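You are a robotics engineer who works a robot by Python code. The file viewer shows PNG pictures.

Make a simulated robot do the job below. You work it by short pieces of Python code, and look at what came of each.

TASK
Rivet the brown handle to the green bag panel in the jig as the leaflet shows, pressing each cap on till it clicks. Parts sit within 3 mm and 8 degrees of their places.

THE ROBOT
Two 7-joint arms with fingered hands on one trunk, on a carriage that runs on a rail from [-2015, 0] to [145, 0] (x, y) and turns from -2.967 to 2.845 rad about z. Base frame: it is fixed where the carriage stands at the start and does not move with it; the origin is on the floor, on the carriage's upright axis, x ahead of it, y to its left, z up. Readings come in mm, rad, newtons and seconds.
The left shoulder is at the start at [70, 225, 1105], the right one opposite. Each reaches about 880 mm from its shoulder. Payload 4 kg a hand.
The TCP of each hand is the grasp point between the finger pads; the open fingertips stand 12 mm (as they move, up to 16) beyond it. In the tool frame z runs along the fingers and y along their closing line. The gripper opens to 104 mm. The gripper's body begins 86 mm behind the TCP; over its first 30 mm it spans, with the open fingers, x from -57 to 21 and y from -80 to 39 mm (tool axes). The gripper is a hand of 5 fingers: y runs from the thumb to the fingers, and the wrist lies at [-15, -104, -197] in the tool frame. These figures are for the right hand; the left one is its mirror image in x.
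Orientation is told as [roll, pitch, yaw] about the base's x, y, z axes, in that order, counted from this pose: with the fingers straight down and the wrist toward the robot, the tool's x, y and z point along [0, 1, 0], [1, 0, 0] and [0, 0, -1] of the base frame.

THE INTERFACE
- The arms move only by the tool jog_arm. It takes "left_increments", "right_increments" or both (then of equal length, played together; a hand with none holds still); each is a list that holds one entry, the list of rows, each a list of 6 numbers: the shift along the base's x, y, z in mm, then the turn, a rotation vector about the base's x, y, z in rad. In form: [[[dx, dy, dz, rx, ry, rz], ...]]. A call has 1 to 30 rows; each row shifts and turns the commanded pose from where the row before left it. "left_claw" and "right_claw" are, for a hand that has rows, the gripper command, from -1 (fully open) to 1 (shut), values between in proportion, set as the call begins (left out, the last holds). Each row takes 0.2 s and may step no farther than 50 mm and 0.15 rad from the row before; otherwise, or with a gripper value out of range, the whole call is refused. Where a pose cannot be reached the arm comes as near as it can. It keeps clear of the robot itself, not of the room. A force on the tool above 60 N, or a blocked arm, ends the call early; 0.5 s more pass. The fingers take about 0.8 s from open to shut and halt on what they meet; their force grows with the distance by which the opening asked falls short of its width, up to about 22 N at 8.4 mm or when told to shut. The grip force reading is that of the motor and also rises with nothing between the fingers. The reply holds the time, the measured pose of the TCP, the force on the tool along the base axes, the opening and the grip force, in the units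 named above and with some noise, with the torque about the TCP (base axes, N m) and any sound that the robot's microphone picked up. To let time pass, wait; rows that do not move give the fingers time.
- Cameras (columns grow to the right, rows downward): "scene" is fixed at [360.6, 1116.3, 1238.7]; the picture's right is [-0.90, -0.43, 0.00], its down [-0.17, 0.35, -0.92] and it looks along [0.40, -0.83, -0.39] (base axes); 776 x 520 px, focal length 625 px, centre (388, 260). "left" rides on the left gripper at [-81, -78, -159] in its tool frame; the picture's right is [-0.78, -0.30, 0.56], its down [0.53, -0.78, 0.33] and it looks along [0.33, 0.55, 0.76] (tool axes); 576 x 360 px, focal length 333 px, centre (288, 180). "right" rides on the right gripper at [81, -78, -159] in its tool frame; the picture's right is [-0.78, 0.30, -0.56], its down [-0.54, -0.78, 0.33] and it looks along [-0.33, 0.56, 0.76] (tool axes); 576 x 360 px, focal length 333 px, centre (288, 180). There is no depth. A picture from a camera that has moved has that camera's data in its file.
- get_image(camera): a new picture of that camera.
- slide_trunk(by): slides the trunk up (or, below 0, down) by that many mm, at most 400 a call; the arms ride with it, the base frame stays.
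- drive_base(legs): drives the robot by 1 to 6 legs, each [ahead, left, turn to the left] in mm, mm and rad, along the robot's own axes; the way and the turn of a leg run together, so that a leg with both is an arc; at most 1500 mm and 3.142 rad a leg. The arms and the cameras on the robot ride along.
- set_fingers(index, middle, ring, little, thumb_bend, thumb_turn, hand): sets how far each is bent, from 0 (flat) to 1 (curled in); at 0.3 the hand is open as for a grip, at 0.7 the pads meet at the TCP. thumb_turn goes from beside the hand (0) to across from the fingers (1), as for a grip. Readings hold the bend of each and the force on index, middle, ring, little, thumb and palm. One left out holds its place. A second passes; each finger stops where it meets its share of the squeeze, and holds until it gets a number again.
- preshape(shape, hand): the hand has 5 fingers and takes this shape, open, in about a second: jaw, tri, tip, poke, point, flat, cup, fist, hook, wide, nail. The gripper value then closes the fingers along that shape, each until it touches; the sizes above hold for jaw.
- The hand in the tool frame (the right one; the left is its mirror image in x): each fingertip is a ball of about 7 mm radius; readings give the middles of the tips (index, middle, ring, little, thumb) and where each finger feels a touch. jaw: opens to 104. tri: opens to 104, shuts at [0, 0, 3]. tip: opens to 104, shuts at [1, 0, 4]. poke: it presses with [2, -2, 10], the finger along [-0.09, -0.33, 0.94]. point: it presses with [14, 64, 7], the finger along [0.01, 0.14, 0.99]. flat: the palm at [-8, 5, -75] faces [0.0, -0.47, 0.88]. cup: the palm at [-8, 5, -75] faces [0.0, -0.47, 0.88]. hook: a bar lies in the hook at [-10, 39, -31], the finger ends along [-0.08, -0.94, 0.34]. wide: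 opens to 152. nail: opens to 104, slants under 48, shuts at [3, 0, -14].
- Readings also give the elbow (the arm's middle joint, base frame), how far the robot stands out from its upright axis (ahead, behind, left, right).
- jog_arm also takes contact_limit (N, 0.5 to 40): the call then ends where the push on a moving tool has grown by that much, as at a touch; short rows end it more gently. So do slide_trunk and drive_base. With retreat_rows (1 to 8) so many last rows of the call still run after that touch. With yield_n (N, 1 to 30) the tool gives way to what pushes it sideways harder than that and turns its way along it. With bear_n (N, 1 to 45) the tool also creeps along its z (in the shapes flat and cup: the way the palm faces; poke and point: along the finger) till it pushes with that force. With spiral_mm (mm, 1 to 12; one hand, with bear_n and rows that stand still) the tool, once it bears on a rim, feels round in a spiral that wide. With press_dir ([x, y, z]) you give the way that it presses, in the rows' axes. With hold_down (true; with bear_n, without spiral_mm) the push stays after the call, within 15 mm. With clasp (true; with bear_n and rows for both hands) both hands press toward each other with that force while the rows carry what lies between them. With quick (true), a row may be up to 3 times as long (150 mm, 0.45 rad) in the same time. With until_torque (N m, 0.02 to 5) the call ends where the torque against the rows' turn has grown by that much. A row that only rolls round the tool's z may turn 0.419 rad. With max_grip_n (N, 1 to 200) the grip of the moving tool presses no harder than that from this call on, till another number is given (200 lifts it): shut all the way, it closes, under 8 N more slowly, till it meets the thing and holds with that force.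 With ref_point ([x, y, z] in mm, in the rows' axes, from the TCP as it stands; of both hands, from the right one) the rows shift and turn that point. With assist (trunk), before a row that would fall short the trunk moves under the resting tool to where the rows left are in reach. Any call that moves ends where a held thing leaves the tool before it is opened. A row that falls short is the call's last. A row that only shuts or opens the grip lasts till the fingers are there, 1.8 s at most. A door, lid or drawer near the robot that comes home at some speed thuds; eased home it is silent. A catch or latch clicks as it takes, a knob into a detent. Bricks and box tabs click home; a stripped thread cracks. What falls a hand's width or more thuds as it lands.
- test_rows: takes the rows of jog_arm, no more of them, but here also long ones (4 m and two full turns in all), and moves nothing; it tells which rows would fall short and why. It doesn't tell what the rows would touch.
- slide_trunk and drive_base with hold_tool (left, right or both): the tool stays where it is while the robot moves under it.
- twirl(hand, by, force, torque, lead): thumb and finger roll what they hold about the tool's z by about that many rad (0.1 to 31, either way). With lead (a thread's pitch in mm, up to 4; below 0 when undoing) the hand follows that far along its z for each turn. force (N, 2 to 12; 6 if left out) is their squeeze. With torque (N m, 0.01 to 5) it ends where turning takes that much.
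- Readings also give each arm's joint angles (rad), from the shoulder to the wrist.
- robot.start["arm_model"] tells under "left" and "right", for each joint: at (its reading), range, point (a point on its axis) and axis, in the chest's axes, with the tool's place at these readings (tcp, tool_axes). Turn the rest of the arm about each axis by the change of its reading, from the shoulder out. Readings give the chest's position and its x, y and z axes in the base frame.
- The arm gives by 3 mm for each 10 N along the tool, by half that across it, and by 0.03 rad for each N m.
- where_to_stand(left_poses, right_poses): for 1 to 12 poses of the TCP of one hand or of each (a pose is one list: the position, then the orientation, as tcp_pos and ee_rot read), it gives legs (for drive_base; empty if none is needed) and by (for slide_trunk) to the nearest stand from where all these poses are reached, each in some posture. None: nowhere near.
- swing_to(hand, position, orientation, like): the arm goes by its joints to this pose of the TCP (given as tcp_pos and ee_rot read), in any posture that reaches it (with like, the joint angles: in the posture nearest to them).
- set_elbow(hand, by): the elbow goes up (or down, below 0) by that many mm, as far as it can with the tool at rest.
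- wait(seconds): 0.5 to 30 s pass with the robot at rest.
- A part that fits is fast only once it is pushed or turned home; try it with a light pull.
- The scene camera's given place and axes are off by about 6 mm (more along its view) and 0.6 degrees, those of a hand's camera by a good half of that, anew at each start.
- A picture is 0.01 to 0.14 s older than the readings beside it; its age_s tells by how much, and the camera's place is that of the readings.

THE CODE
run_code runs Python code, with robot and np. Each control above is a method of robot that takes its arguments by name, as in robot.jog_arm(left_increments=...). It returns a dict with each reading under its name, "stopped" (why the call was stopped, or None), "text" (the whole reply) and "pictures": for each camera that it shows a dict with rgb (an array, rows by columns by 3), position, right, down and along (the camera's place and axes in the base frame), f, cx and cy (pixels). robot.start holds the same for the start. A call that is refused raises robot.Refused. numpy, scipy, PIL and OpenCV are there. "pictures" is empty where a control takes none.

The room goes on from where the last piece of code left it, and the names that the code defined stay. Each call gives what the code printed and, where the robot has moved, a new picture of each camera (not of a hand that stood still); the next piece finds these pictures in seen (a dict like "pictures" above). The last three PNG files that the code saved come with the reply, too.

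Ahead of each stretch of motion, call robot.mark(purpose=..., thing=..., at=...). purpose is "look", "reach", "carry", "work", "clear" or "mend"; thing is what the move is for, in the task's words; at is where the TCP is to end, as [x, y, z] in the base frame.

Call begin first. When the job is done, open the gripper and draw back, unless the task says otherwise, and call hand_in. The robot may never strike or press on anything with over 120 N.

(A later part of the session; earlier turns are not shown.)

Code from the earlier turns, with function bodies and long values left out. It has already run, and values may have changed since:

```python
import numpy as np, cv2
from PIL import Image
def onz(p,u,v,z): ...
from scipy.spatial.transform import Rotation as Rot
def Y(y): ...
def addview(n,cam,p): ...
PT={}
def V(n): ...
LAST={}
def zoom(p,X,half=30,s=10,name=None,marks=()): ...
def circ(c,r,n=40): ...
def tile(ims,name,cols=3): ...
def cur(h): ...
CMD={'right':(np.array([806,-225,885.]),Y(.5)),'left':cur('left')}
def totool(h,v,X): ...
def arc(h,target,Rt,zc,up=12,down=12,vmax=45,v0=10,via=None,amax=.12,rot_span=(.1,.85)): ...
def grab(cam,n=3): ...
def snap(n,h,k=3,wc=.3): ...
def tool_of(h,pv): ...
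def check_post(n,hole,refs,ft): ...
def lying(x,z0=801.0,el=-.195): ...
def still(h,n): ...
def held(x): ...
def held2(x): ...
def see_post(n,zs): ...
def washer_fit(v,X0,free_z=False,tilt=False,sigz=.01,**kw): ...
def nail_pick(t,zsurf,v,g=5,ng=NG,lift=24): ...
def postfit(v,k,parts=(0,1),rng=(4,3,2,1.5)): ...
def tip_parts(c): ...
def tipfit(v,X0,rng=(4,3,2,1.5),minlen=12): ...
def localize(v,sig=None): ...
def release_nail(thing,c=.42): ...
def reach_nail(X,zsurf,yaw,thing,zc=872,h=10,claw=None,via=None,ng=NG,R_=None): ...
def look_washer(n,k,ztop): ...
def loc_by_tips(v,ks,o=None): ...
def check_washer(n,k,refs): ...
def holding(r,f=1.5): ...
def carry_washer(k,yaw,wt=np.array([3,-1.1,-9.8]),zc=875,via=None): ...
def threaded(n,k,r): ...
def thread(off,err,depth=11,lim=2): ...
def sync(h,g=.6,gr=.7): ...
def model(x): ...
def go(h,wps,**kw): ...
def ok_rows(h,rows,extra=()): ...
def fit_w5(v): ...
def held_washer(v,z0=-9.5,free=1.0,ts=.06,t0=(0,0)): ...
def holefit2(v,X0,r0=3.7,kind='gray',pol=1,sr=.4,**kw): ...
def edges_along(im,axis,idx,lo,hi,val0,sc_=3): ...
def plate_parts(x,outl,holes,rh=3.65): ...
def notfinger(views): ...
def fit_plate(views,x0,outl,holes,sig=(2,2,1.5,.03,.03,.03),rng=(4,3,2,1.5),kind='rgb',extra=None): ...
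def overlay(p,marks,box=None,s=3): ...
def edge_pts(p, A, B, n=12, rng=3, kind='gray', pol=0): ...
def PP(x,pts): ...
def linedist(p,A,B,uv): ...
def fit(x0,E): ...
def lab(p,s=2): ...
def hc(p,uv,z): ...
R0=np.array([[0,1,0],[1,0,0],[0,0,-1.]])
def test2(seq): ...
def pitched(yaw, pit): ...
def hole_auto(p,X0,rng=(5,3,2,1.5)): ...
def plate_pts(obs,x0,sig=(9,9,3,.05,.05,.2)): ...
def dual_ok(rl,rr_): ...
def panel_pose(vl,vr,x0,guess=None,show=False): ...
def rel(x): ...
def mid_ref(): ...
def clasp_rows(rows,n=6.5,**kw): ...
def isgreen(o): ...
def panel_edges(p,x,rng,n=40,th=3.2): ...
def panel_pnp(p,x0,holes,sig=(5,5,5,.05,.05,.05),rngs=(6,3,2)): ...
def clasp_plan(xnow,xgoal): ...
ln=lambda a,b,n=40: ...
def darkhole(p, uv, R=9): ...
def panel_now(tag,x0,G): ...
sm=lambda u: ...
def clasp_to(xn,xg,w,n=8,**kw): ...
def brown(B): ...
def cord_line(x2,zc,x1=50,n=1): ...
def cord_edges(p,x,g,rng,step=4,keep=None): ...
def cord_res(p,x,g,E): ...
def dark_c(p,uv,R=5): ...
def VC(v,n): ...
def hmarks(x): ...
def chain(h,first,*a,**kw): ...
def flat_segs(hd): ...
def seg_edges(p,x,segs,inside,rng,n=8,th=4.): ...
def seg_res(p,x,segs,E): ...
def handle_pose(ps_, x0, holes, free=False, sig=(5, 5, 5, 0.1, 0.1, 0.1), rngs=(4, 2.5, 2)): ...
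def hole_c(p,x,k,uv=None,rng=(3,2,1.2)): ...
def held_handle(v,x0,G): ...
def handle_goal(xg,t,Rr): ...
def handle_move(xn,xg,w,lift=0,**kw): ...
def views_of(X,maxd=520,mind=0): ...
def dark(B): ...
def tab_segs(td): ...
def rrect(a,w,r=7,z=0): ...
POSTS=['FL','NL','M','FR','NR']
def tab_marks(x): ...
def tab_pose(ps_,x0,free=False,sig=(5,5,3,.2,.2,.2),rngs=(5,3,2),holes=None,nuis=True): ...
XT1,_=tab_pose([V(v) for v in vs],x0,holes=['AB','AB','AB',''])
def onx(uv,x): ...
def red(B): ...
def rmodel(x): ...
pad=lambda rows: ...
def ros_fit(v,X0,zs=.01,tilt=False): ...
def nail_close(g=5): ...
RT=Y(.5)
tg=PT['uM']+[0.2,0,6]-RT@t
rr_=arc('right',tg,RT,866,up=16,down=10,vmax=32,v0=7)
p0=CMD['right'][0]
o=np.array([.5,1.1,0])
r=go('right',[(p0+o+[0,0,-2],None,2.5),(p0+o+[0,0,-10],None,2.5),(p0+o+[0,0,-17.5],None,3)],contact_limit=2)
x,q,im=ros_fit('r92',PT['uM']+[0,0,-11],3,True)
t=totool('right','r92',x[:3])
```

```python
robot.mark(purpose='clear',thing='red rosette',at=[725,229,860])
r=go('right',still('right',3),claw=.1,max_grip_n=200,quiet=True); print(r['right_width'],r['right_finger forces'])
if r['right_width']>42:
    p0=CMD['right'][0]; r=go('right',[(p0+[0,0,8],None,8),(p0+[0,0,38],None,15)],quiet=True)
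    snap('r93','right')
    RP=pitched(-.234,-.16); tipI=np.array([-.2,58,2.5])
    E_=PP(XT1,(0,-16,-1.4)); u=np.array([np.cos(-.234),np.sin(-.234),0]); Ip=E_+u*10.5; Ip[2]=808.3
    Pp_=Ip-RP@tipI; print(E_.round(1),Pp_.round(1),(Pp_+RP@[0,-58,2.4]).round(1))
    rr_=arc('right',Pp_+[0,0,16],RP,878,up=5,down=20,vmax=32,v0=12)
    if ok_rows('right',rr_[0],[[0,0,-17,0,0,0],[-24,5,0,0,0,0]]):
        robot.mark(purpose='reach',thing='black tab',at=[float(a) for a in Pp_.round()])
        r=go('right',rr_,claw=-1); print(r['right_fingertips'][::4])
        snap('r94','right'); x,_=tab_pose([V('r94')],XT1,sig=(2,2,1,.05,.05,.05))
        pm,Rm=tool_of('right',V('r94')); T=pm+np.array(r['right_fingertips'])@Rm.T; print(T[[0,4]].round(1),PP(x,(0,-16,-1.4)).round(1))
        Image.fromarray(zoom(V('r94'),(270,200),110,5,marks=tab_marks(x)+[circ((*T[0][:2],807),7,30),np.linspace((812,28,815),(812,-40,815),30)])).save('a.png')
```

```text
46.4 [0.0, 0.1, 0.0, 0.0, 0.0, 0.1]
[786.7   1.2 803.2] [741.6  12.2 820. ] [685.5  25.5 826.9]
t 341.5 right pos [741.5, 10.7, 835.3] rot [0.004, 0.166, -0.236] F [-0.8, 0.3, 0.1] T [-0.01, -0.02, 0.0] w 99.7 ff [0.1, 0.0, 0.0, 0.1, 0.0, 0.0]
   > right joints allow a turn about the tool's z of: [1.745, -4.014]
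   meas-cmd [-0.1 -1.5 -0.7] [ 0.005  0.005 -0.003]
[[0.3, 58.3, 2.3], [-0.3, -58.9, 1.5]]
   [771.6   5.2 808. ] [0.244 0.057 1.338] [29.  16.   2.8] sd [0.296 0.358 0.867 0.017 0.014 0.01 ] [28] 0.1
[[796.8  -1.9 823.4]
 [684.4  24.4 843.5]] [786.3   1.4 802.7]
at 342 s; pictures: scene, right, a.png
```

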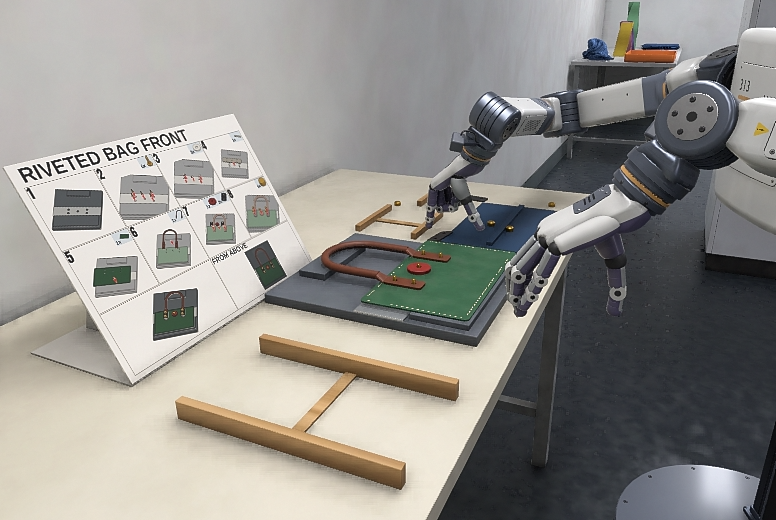

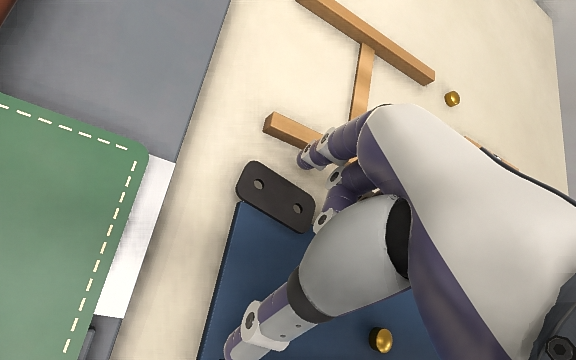

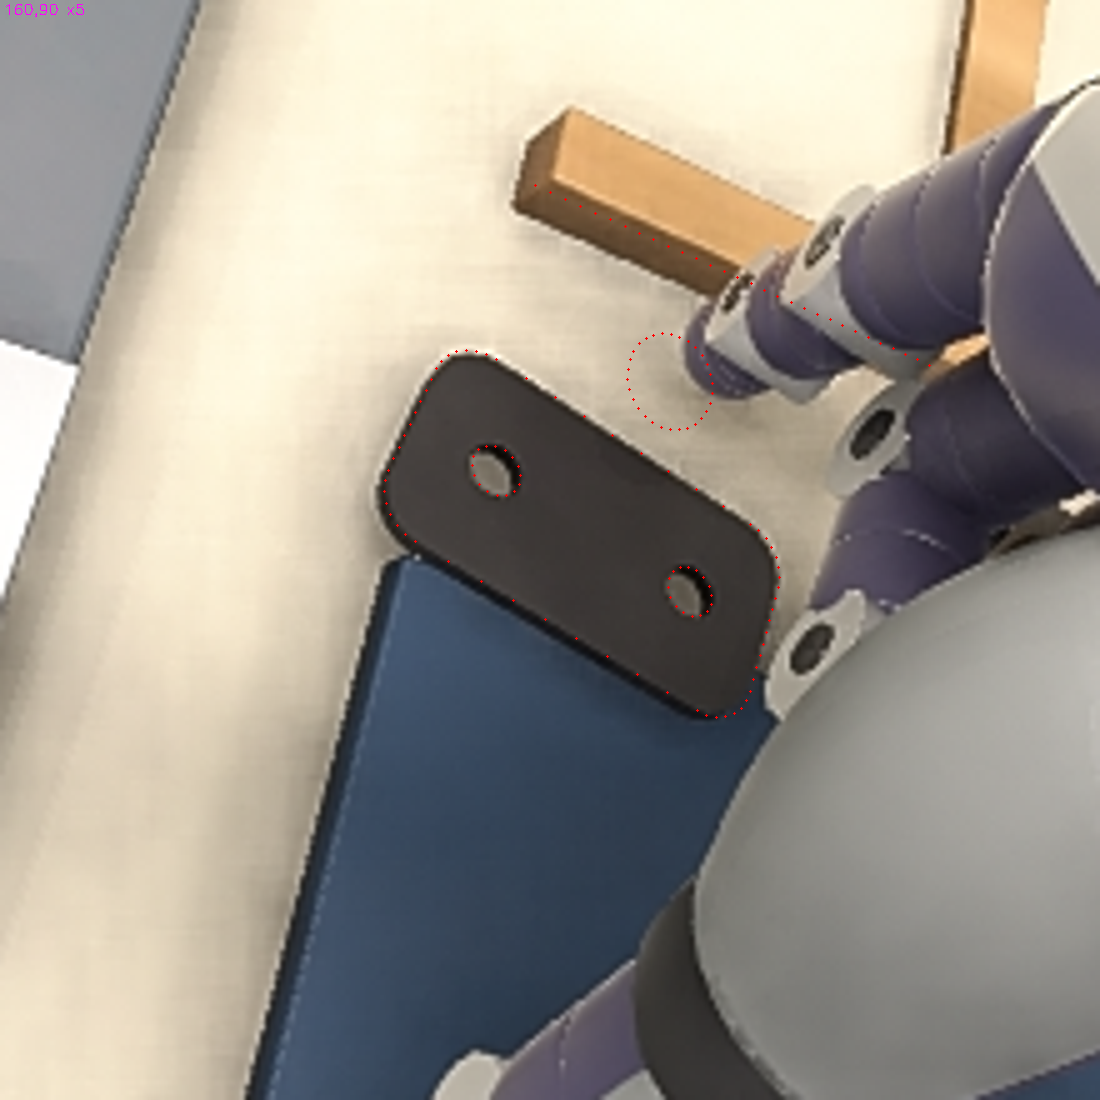

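```python
p0=CMD['right'][0]
r=go('right',[(p0+[0,.7,-12],None,6),(p0+[-.5,.8,-16.2],None,2)],contact_limit=1.5)
robot.mark(purpose='work',thing='black tab',at=[718,17,820])
p0=CMD['right'][0]
r=go('right',[(p0-u*5+[0,0,.3],None,3),(p0-u*14+[0,0,1.5],None,4),(p0-u*23+[0,0,3.5],None,4)],contact_limit=3)
snap('r95','right'); addview('s95','scene',grab('scene',3))
Image.fromarray(zoom(V('r95'),(270,200),90,5)).save('a.png')
```

```text
t 343.1 right pos [741.4, 11.2, 819.2] rot [0.004, 0.164, -0.236] F [0.0, 0.4, -0.3] T [0.01, 0.02, 0.0] w 99.7 ff [0.0, 0.1, 0.0, 0.1, 0.0, 0.1]
   > right joints allow a turn about the tool's z of: [1.745, -4.014]
   meas-cmd [ 0.3 -1.8 -0.6] [ 0.005  0.003 -0.003]
t 345.0 right pos [719.0, 20.4, 823.0] rot [0.004, 0.164, -0.234] F [0.4, -0.2, -0.9] T [0.0, -0.02, -0.02] w 99.7 ff [0.0, 0.1, 0.1, 0.0, 0.1, 0.0]
   > right joints allow a turn about the tool's z of: [1.571, -4.189]
   meas-cmd [ 0.3  2.1 -0.3] [ 0.005  0.003 -0.001]
at 345 s; pictures: scene, right, a.png
```

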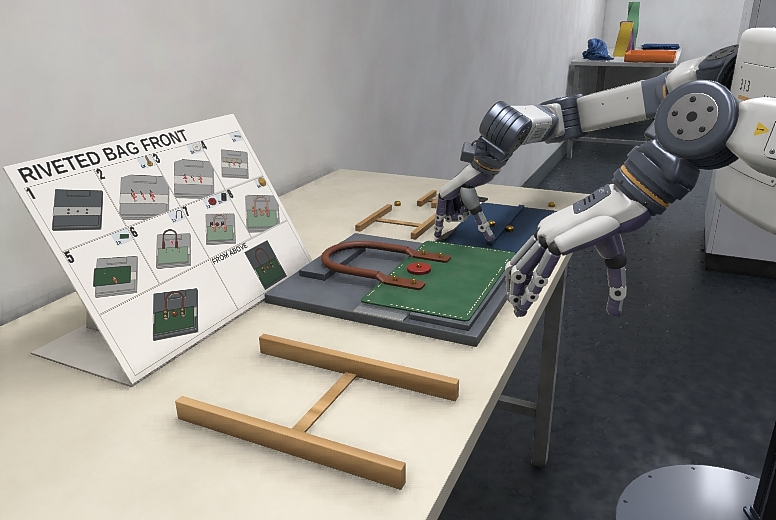

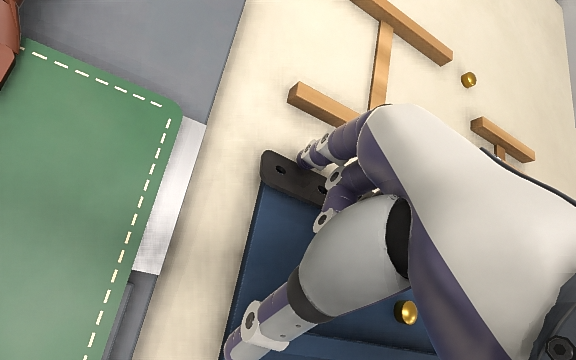

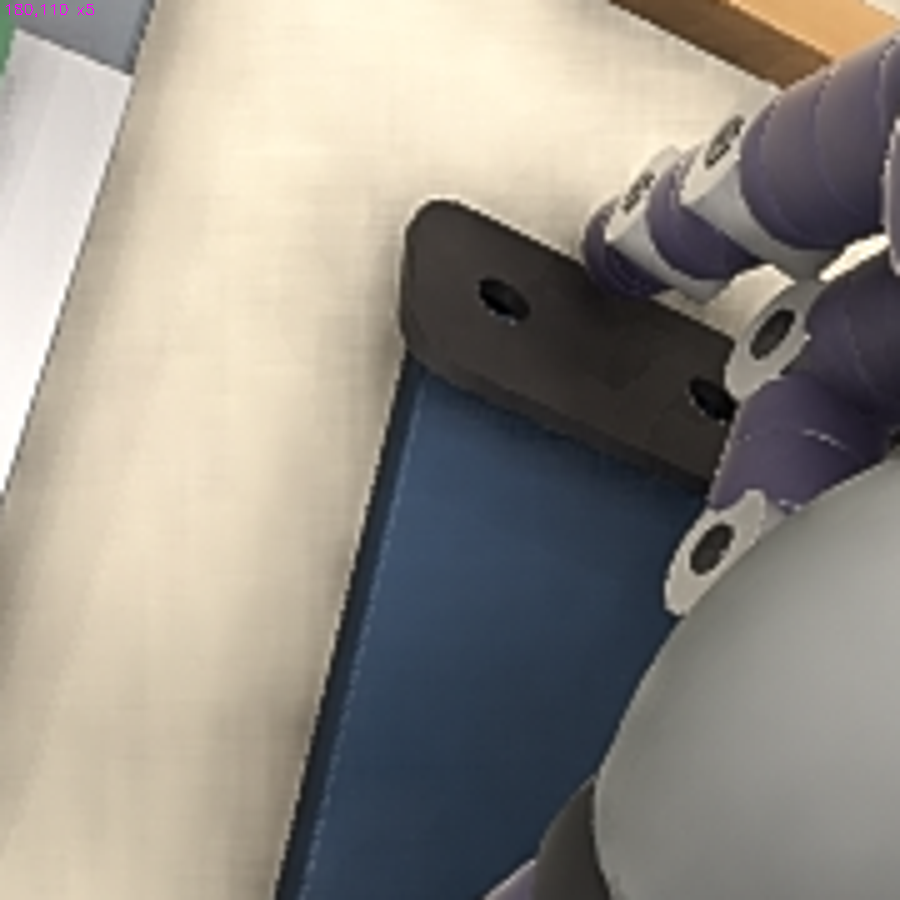

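```python
p=V('r95'); a,b=onz(p,280.8,170,811),onz(p,322.6,190.3,812); print(a.round(1),b.round(1))
x0=np.r_[(a+b)/2,Rot.from_euler('xyz',[.55,.02,np.arctan2(*(a-b)[1::-1])]).as_rotvec()]
x,_=tab_pose([p],x0,sig=(3,3,3,.2,.1,.1),holes=['A'],rngs=(6,4,2,2))
print(PP(x,[(0,0,-1.4),(22,16,-3),(-22,16,-3),(-22,-16,-3),(22,-16,-3),(0,-16,0)]).round(1))
pm,Rm=tool_of('right',p); T=pm+np.array(LAST['right_fingertips'])@Rm.T; print(T[[0,4]].round(1))
tile([zoom(p,(290,180),50,8,marks=tab_marks(x)),zoom(V('s95'),x[:3],25,16,marks=tab_marks(x)[:1])],'a.png',2)
```

```text
[760.7  23.8 811. ] [757.9  -9.  812. ]
   [759.6   7.9 811.9] [0.552 0.068 1.497] [29.  16.   2.8] sd [0.976 0.926 2.235 0.029 0.031 0.024] [14] 0.16
[[758.9   7.9 810.7]
 [746.1  31.3 816.2]
 [742.9 -12.5 819.2]
 [769.9 -15.6 802.5]
 [773.2  28.2 799.5]
 [773.1   6.4 803.6]]
[[774.    6.9 811.3]
 [661.5  33.  831.2]]
at 345 s; pictures: a.png
```

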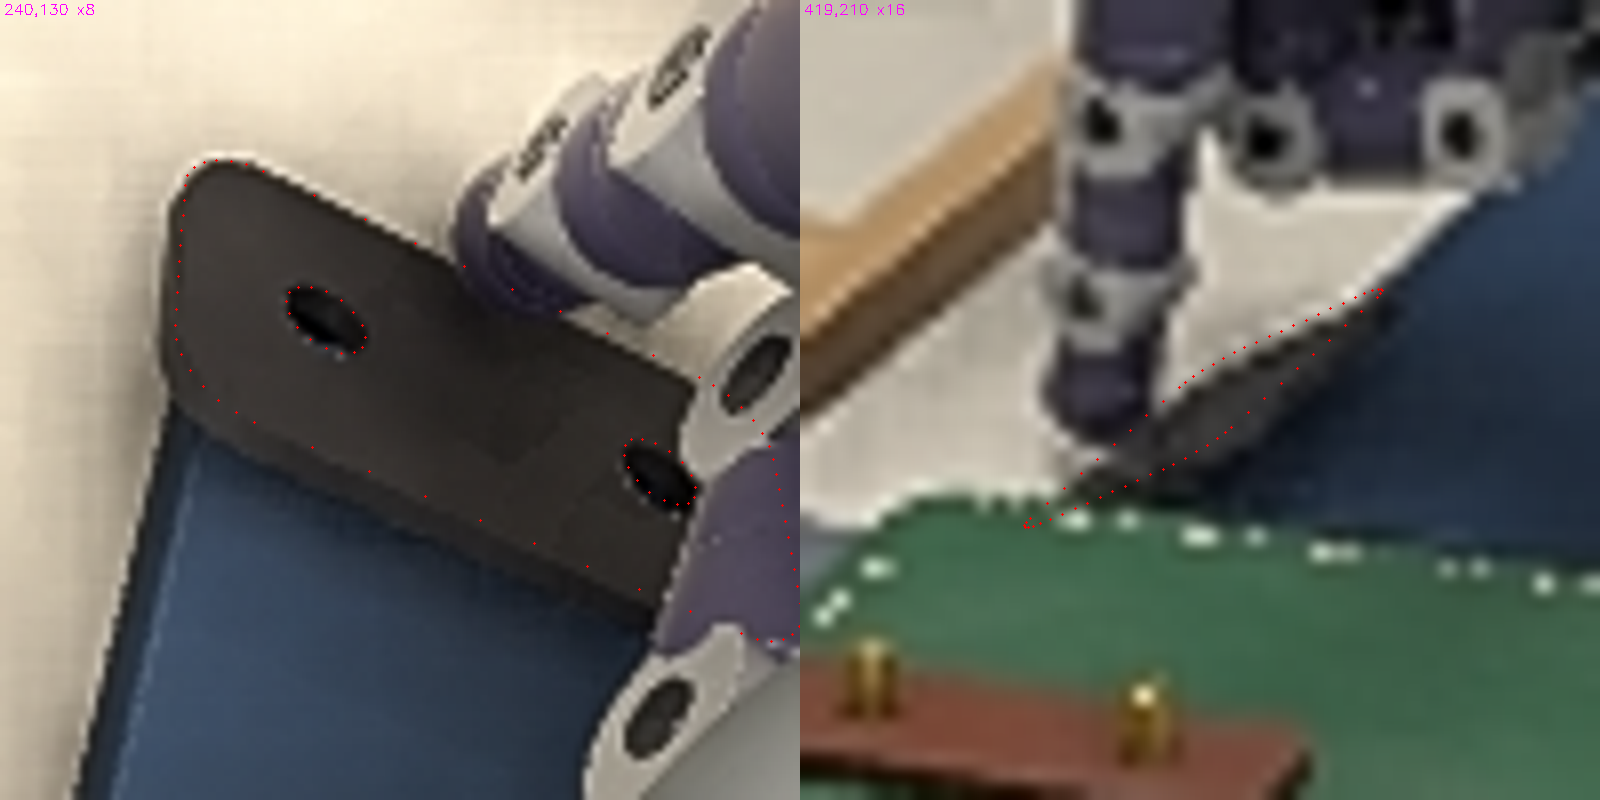

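```python
p0=CMD['right'][0]
robot.mark(purpose='reach',thing='black tab',at=[758,5,802])
r=go('right',[(p0+[-1,0,3],None,3),(p0+[-1,0,10],None,4),(p0+[2,0,18],None,8)],quiet=True)
RP=pitched(-.08,-.06)
r=go('right',[((748,9,838),RP,14),((757,5.5,822),RP,9)],claw=.19)
print(r['right_fingertips'][::4])
snap('r96','right'); addview('s96','scene',grab('scene',3))
tile([zoom(V('r96'),(275,225),80,5),zoom(V('s96'),x[:3],25,16)],'a.png',2)
```

```text
t 348.3 right pos [757.2, 5.3, 821.2] rot [-0.004, 0.065, -0.084] F [-0.4, -0.1, 0.7] T [-0.01, -0.03, 0.01] w 41.1 ff [0.0, 0.1, 0.0, 0.1, 0.1, 0.0]
   > right joints allow a turn about the tool's z of: [1.745, -4.014]
   meas-cmd [ 0.2 -0.2 -0.8] [-0.004  0.005 -0.004]
[[1.2, 26.9, -13.8], [0.6, -29.3, -13.5]]
at 348 s; pictures: scene, right, a.png
```

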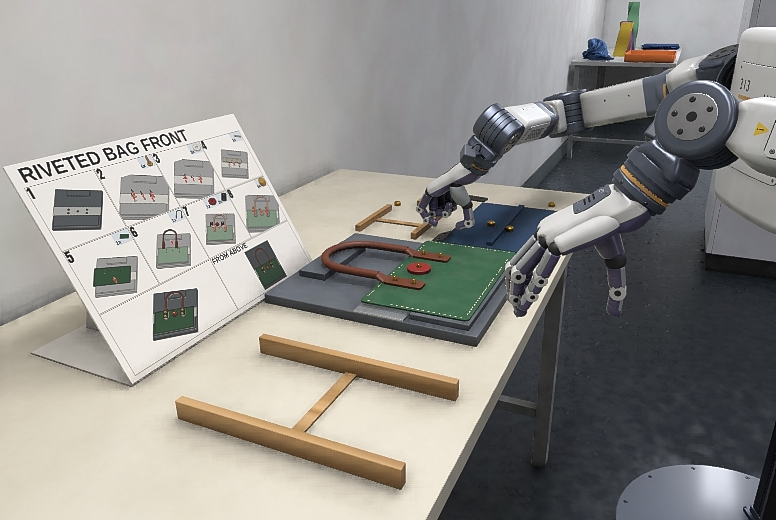

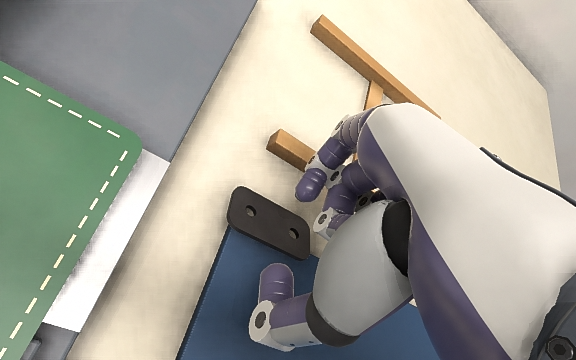

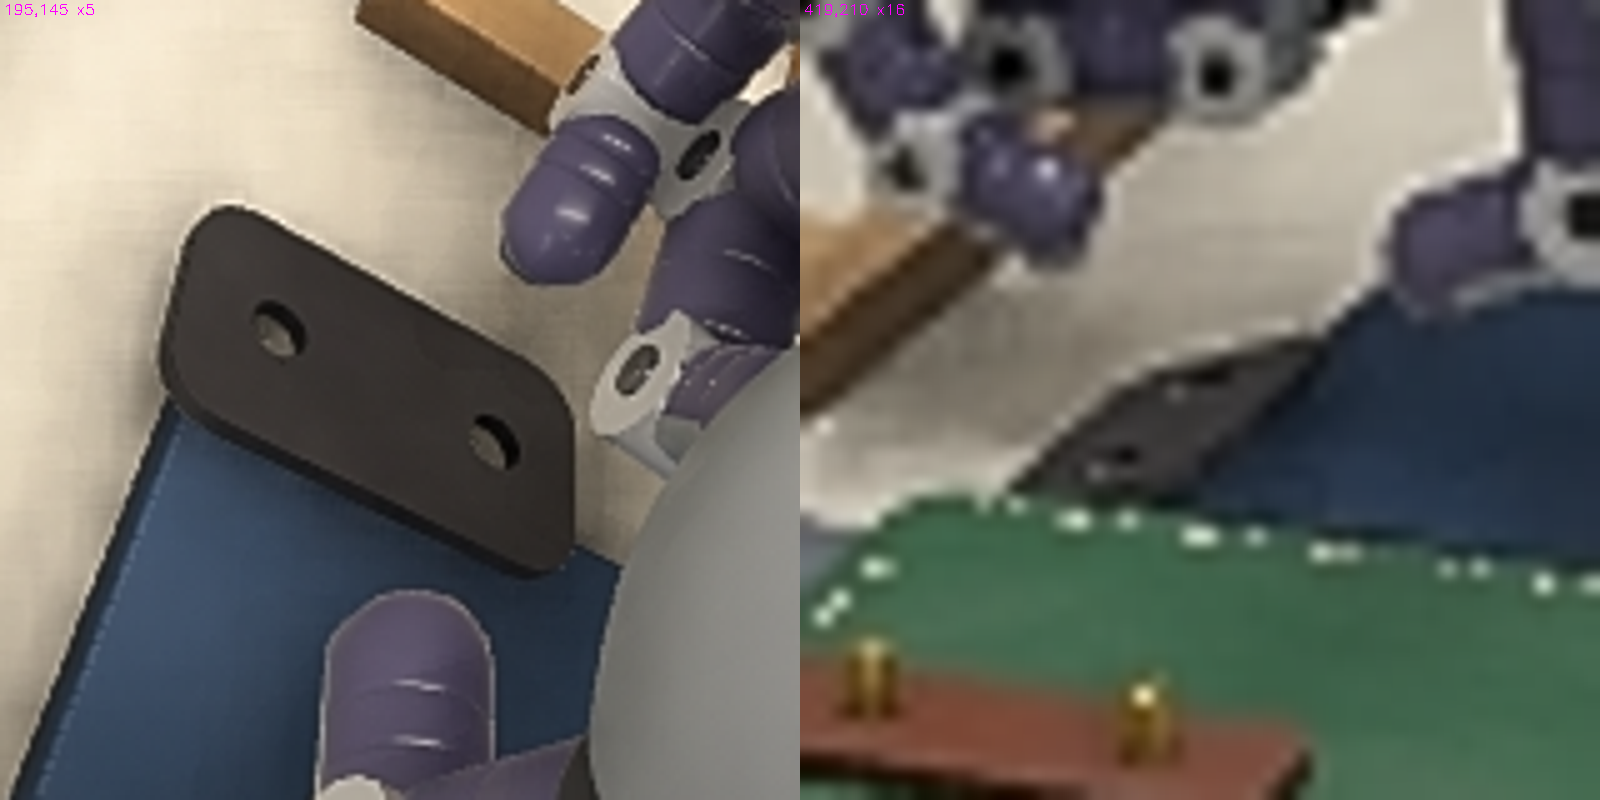

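```python
p=V('r96'); a,b=onz(p,195+279/5,145+328/5,809),onz(p,195+495/5,145+442/5,810); print(a.round(1),b.round(1))
x0=np.r_[(a+b)/2,Rot.from_euler('xyz',[.33,.02,np.arctan2(*(a-b)[1::-1])]).as_rotvec()]
x,_=tab_pose([p],x0,sig=(3,3,2,.2,.1,.1),rngs=(6,4,2,2)); XT1=x.copy()
print(PP(x,[(0,0,-1.4),(22,16,-3),(-22,16,-3),(-22,-16,-3),(22,-16,-3),(0,-16,0),(0,16,0)]).round(1))
print('rail',onz(p,268.5,148.5,800).round(1),onz(p,275.5,140,815).round(1),onz(p,305,171,800).round(1),'mat corner',onz(p,229,227,809).round(1),onz(p,319,258,809).round(1))
tile([zoom(p,(270,200),75,6,marks=tab_marks(x)),zoom(V('s96'),x[:3],28,16,marks=tab_marks(x)[:1])],'a.png',2)
Image.fromarray(zoom(V('s96'),(445,210),36,14)).save('b.png')
```

```text
[766.9  23.6 809. ] [766.2  -8.  810. ]
   [766.6   7.6 809.3] [ 0.376 -0.004  1.568] [29.  16.   2.8] sd [0.519 0.521 1.273 0.019 0.011 0.01 ] [24] 0.08
[[766.1   7.6 808. ]
 [750.6  29.6 812.5]
 [750.5 -14.4 812.3]
 [780.3 -14.4 800.6]
 [780.4  29.6 800.8]
 [781.4   7.6 803.5]
 [751.7   7.6 815.2]]
rail [816.8  23.5 800. ] [815.1  26.5 815. ] [816.9  -8.4 800. ] mat corner [752.2  32.4 809. ] [759.6 -31.1 809. ]
at 348 s; pictures: a.png, b.png
```

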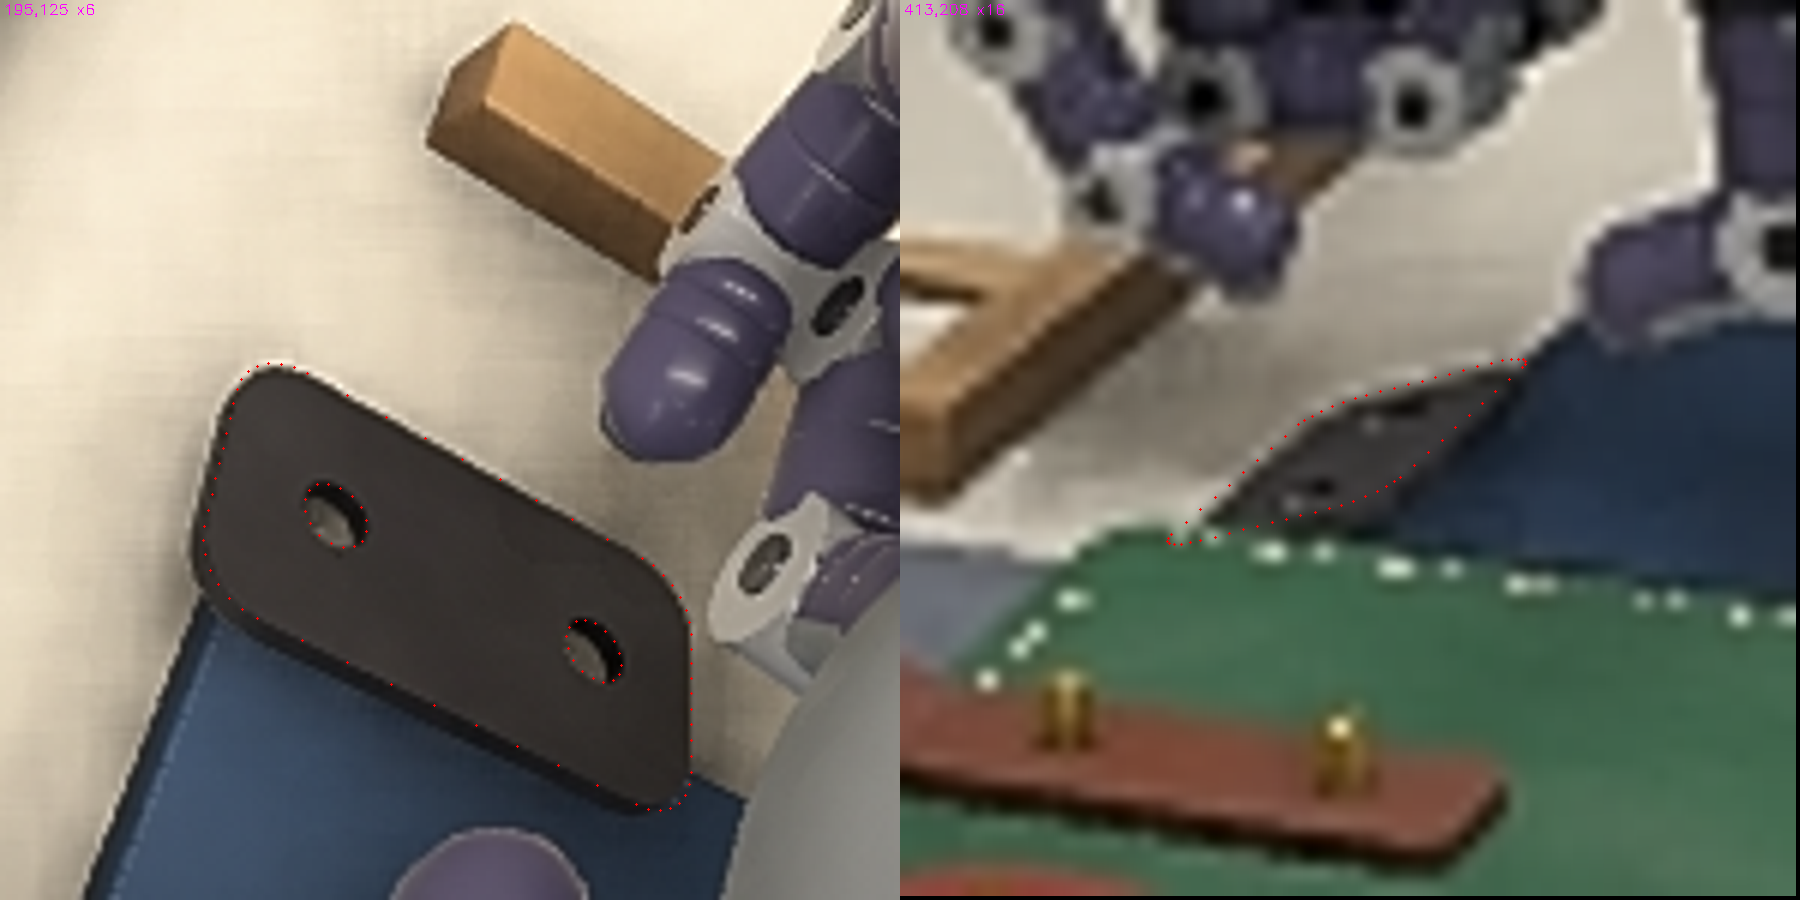

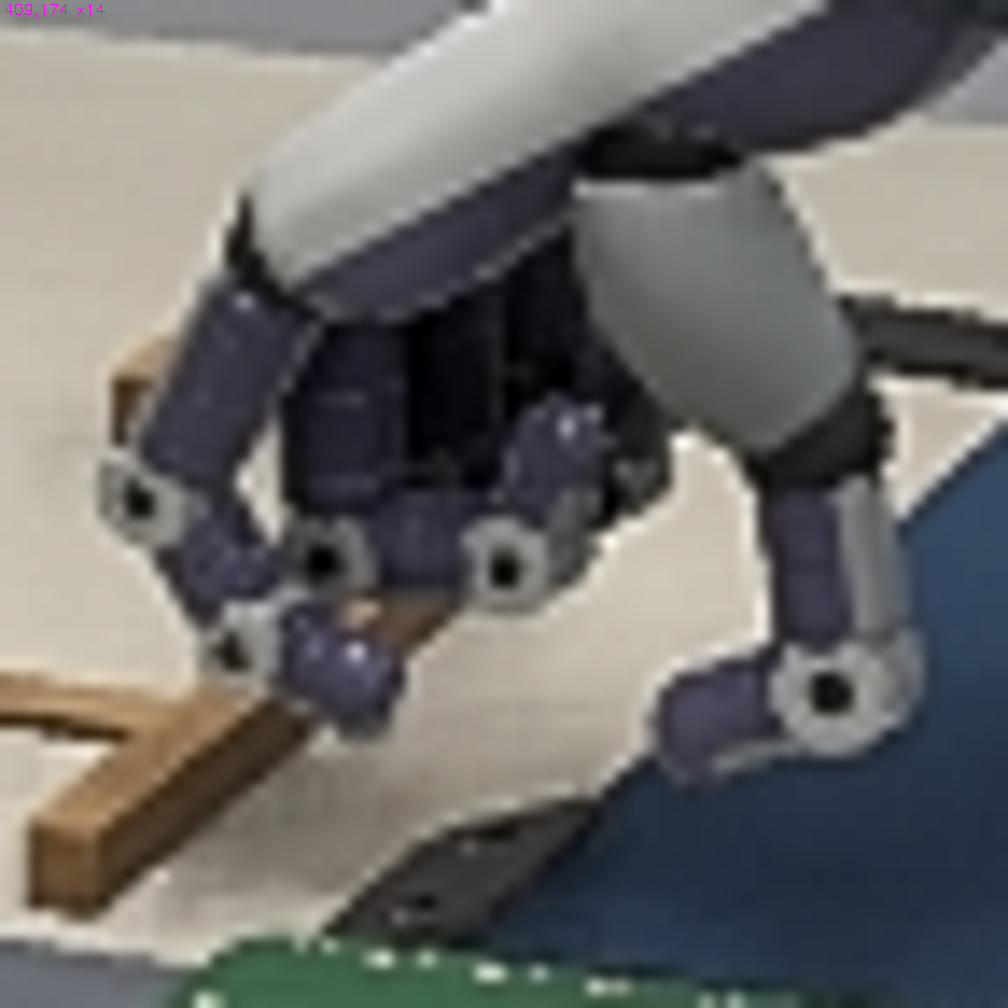

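```python
RP=pitched(.27,-.2); u=np.array([np.cos(.27),np.sin(.27),0]); tipI=np.array([1.5,25.2,-13.7]); tipT=np.array([1.3,-27.2,-14.])
C1=PP(XT1,(17.5,-16,-1.4)); Ip=C1+u*8.3; Ip[2]=807.3; Pk=Ip-RP@tipI
print(C1.round(1),PP(XT1,(8.7,16,-1.4)).round(1),'TCP',Pk.round(1),'thumb',(Pk+RP@tipT).round(1))
sync('right'); 
r=go('right',[(Pk+[0,0,16],RP,8),(Pk+[0,0,9],RP,5)],claw=.27,pad=1); print(r['right_fingertips'][::4])
snap('r97','right'); x,_=tab_pose([V('r97')],XT1,sig=(2,2,1,.03,.03,.03))
pm,Rm=tool_of('right',V('r97')); T=pm+np.array(r['right_fingertips'])@Rm.T; print(T[[0,4]].round(1),PP(x,[(17.5,-16,-1.4),(8.7,16,-1.4)]).round(1))
addview('s97','scene',grab('scene',3))
tile([zoom(V('r97'),(285,215),85,6,marks=tab_marks(x)),zoom(V('s97'),(440,222),32,14)],'a.png',2)
```

```text
[781.   25.1 802.2] [751.2  16.3 813.9] TCP [763.   18.5 798.9] thumb [739.6  13.4 818. ]
t 349.9 right pos [763.3, 17.1, 808.3] rot [0.002, 0.198, 0.275] F [0.3, -0.5, 0.8] T [0.0, 0.0, 0.02] w 38.4 ff [0.1, 0.0, 0.0, 0.0, 0.1, 0.0]
   > right joints allow a turn about the tool's z of: [2.618, -2.618]
   meas-cmd [ 0.3 -1.4  0.4] [ 0.002 -0.001  0.005]
[[2.1, 26.0, -14.1], [0.9, -26.9, -15.4]]
   [766.    7.3 809.1] [ 0.374 -0.004  1.57 ] [29.  16.   2.8] sd [0.341 0.298 0.797 0.016 0.014 0.01 ] [16] 0.05
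[[789.9  27.3 816.4]
 [740.5  12.2 828.1]] [[780.4  24.8 802. ]
 [750.6  16.  813.6]]
at 350 s; pictures: scene, right
```

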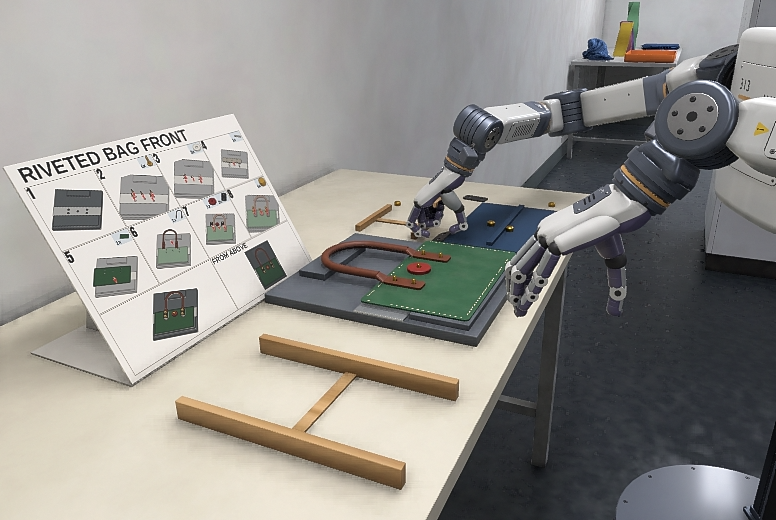

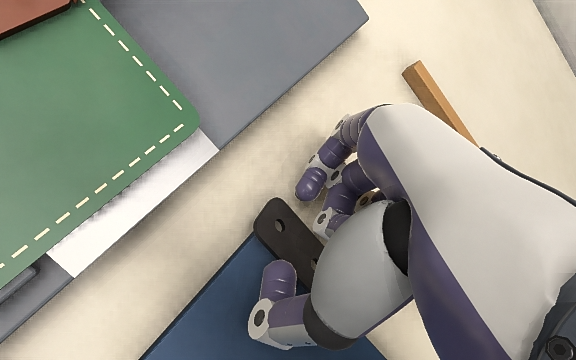

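```python
p0=CMD['right'][0]
r=go('right',[(p0-u*.8+[0,0,-7.5],None,2.5)],contact_limit=1.5)
r=go('right',still('right',4),bear_n=2.5)
if r['right_finger forces'][0]+r['right_finger forces'][4]<1.2: r=go('right',still('right',3),bear_n=2.5)
pm,Rm=cur('right'); print(r['right_fingertips'][::4],(pm+np.array(r['right_fingertips'])@Rm.T)[[0,4]].round(1),[None if t is None else (pm+Rm@t).round(1) for t in r.get('right_touch',[])])
snap('r98','right'); addview('s98','scene',grab('scene',3))
tile([zoom(V('r98'),(285,215),75,6,marks=tab_marks(x)),zoom(V('s98'),(440,222),32,14)],'a.png',2)
```

```text
t 351.1 right pos [761.7, 17.5, 799.5] rot [0.002, 0.198, 0.275] F [-1.0, -0.6, 0.0] T [0.0, 0.02, -0.01] w 38.4 ff [0.0, 0.1, 0.0, 0.1, 0.1, 0.0]
   > right joints allow a turn about the tool's z of: [2.618, -2.618]
   meas-cmd [-0.5 -0.8 -0.9] [ 0.002 -0.001  0.005]
t 352.6 right pos [762.1, 17.2, 799.6] rot [0.002, 0.198, 0.273] F [-0.8, -0.4, 4.0] T [0.04, -0.06, 0.0] w 38.3 ff [2.8, 0.1, 0.0, 0.1, 0.0, 0.0]
   > left_mean force: [0.28, 0.03, 0.1]
   > right_mean force: [0.16, 0.02, 1.46]
   > right_touch: [[5.4, 30.8, -7.7], -, -, -, -]
   > right joints allow a turn about the tool's z of: [2.618, -2.618]
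   meas-cmd [-0.1 -1.1 -0.8] [ 0.002 -0.001  0.003]
[[2.1, 26.0, -14.1], [0.9, -26.9, -15.4]] [[788.8  26.8 808.3]
 [739.4  11.7 820. ]] [array([791.2,  30.9, 801.1]), None, None, None, None]
at 353 s; pictures: scene, right, a.png
```

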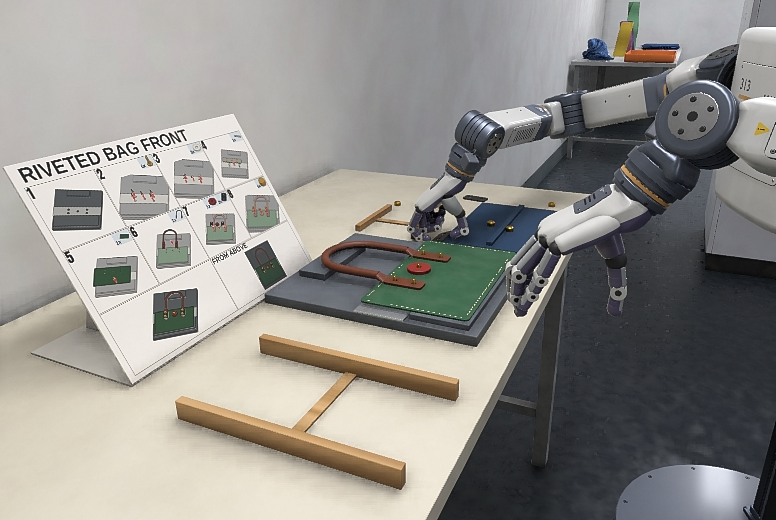

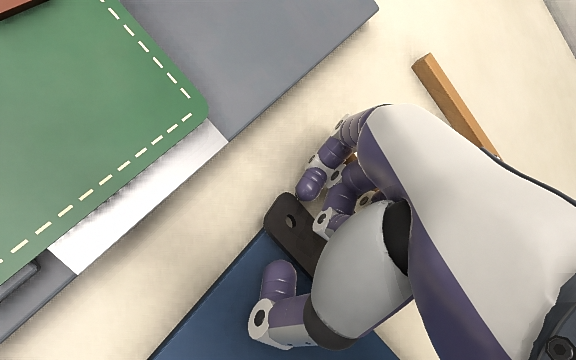

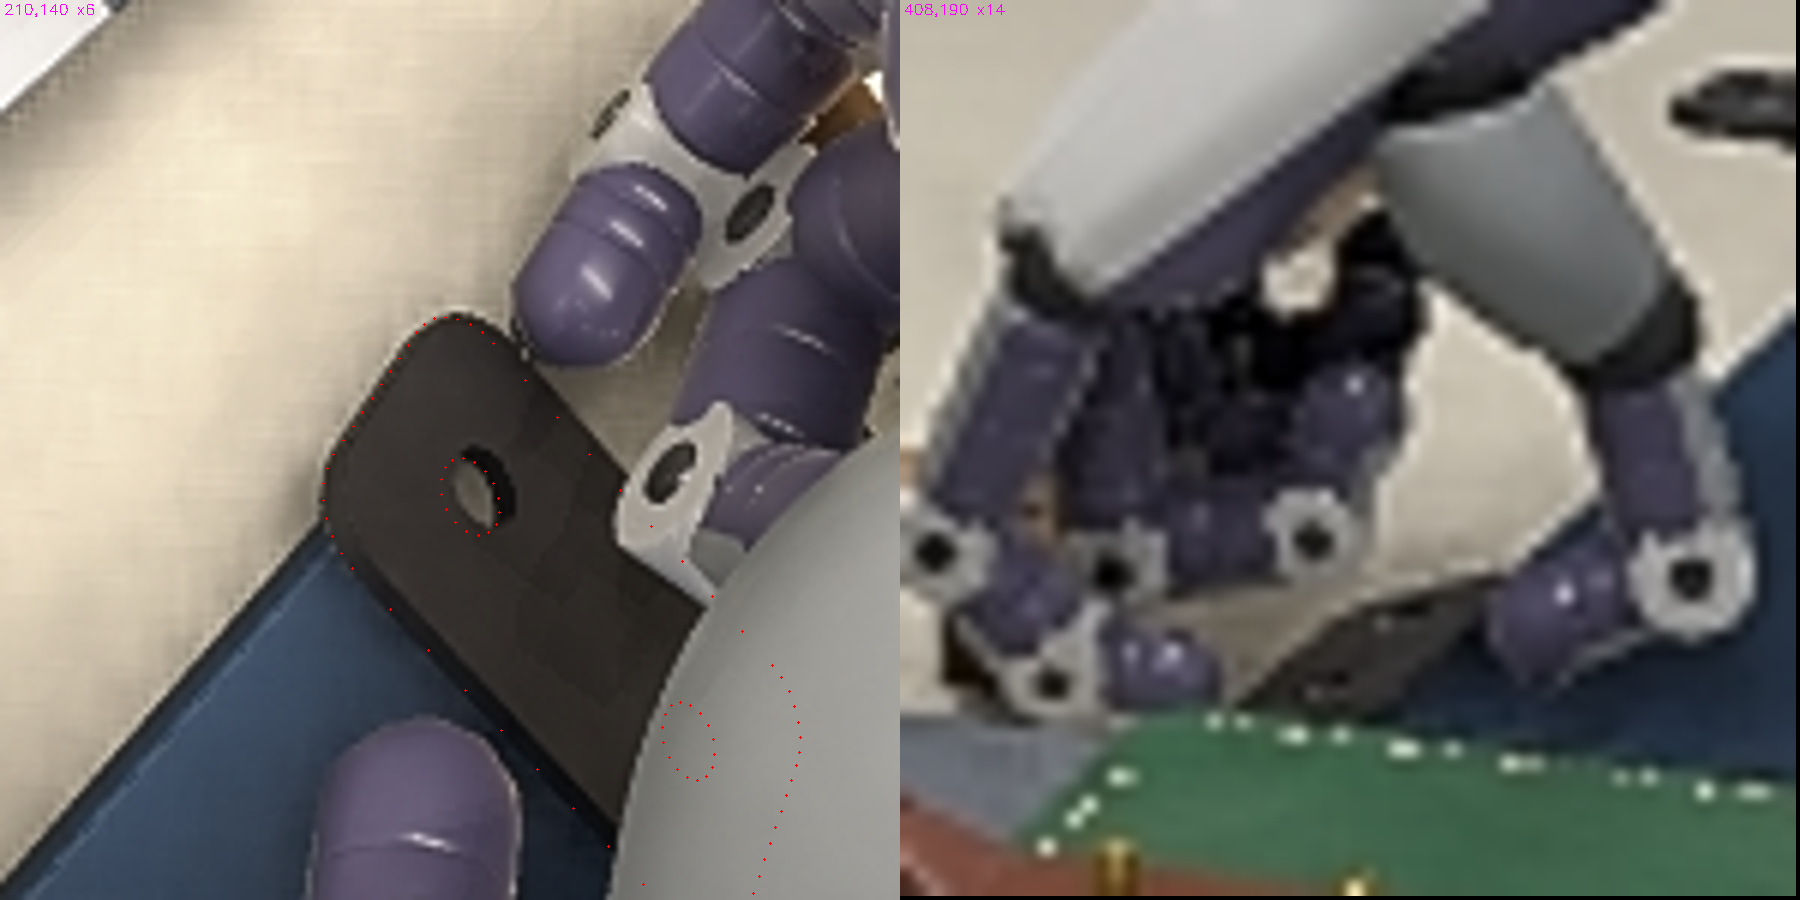

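```python
pm,Rm=cur('right'); piv=Rm@np.array([2,28,-7.3]); rv=-.065*Rm[:,0]; dR=Rot.from_rotvec(rv).as_matrix(); D=piv-dR@piv
print(D.round(1),Rot.from_matrix(dR@Rm@R0.T).as_euler('xyz').round(3))
r=go('right',([list(np.r_[D/2,rv/2])]*2+[[0]*6]*2,CMD['right']),bear_n=3)
r=go('right',still('right',5),claw=1,max_grip_n=5,bear_n=3); print(r['right_fingertips'][::4])
snap('r99','right')
if holding(r):
    robot.mark(purpose='carry',thing='black tab',at=[724,290,829])
    p0=CMD['right'][0]; r=go('right',[(p0+[-1,0,8],None,4),(p0+[-2,0,26],None,9)]); print(r['right_fingertips'][::4])
    snap('r100','right'); addview('s100','scene',grab('scene',3))
    tile([zoom(V('r100'),(290,225),75,6),zoom(V('s100'),(440,212),32,14)],'a.png',2)
```

```text
[ 0.2  0.  -1.9] [0.002 0.133 0.273]
t 353.5 right pos [761.9, 18.6, 797.4] rot [0.004, 0.135, 0.274] F [0.2, -1.4, 3.1] T [-0.03, 0.02, 0.0] w 37.1 ff [0.7, 0.0, 0.0, 0.0, 2.4, 0.1]
   > left_mean force: [0.07, 0.07, -0.09]
   > right_mean force: [0.09, -0.31, 3.28]
   > right_touch: [[5.2, 23.5, -6.4], -, -, -, [-2.1, -20.9, -8.0]]
   > right joints allow a turn about the tool's z of: [2.443, -3.491]
   meas-cmd [-0.2  1.4 -2.2] [ 0.019 -0.06   0.001]
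STOPPED: stopped in row 5 (right hand): the held thing left the tool; the commanded pose is now the measured one
t 356.0 right pos [761.8, 18.8, 797.9] rot [0.002, 0.136, 0.274] F [1.0, 0.1, 2.2] T [-0.01, 0.03, 0.0] w 7.2 ff [1.5, 0.3, 0.1, 0.0, 2.1, 0.0]
   > left_mean force: [0.07, 0.05, 0.29]
   > right_mean force: [-0.73, -0.43, 2.77]
   > right_touch: [[7.8, 3.6, -8.1], [-7.5, -6.7, -33.2], -, -, [-0.2, -6.4, -10.4]]
   > right joints allow a turn about the tool's z of: [2.443, -3.491]
   > stopped in row 5 (right hand): the held thing left the tool; the commanded pose is now the measured one
   meas-cmd [-0.1  0.2  0.5] [-0.002  0.     0.   ]
[[4.6, 8.3, -15.2], [2.9, -12.3, -16.7]]
at 356 s; pictures: scene, right
```

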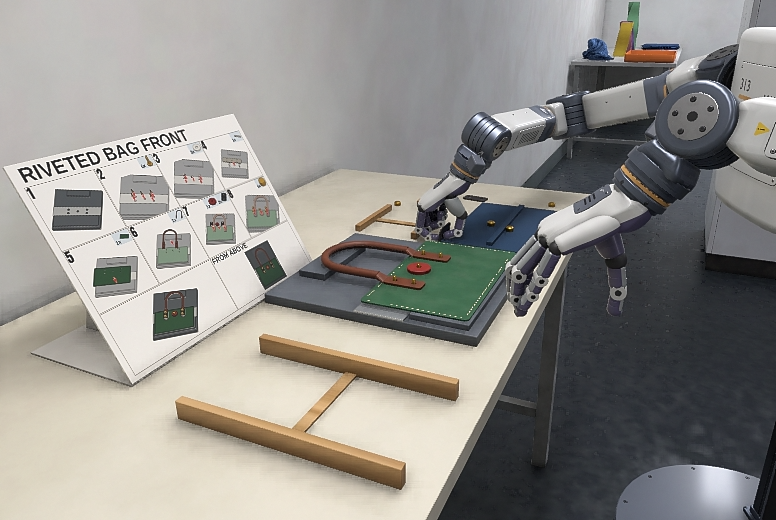

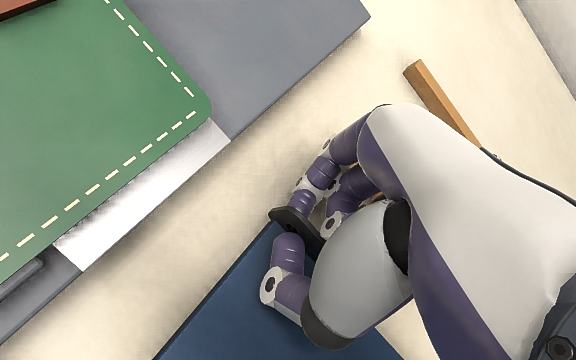

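```python
addview('s99','scene',grab('scene',4))
tile([zoom(V('r99'),(300,230),60,7),zoom(V('s99'),(440,222),30,14)],'a.png',2)
pm,Rm=cur('right'); print((pm+np.array(LAST['right_fingertips'])@Rm.T)[[0,1,4]].round(1),[None if t is None else (pm+Rm@t).round(1) for t in LAST.get('right_touch',[])])
```

```text
[[770.5  26.  811.8]
 [768.8  11.3 854.8]
 [751.5  18.9 816.1]] [array([764.2,  27.6, 805.5]), array([761.8,  10.9, 831.7]), None, None, array([757.1,  17.3, 809.1])]
at 356 s; pictures: a.png
```

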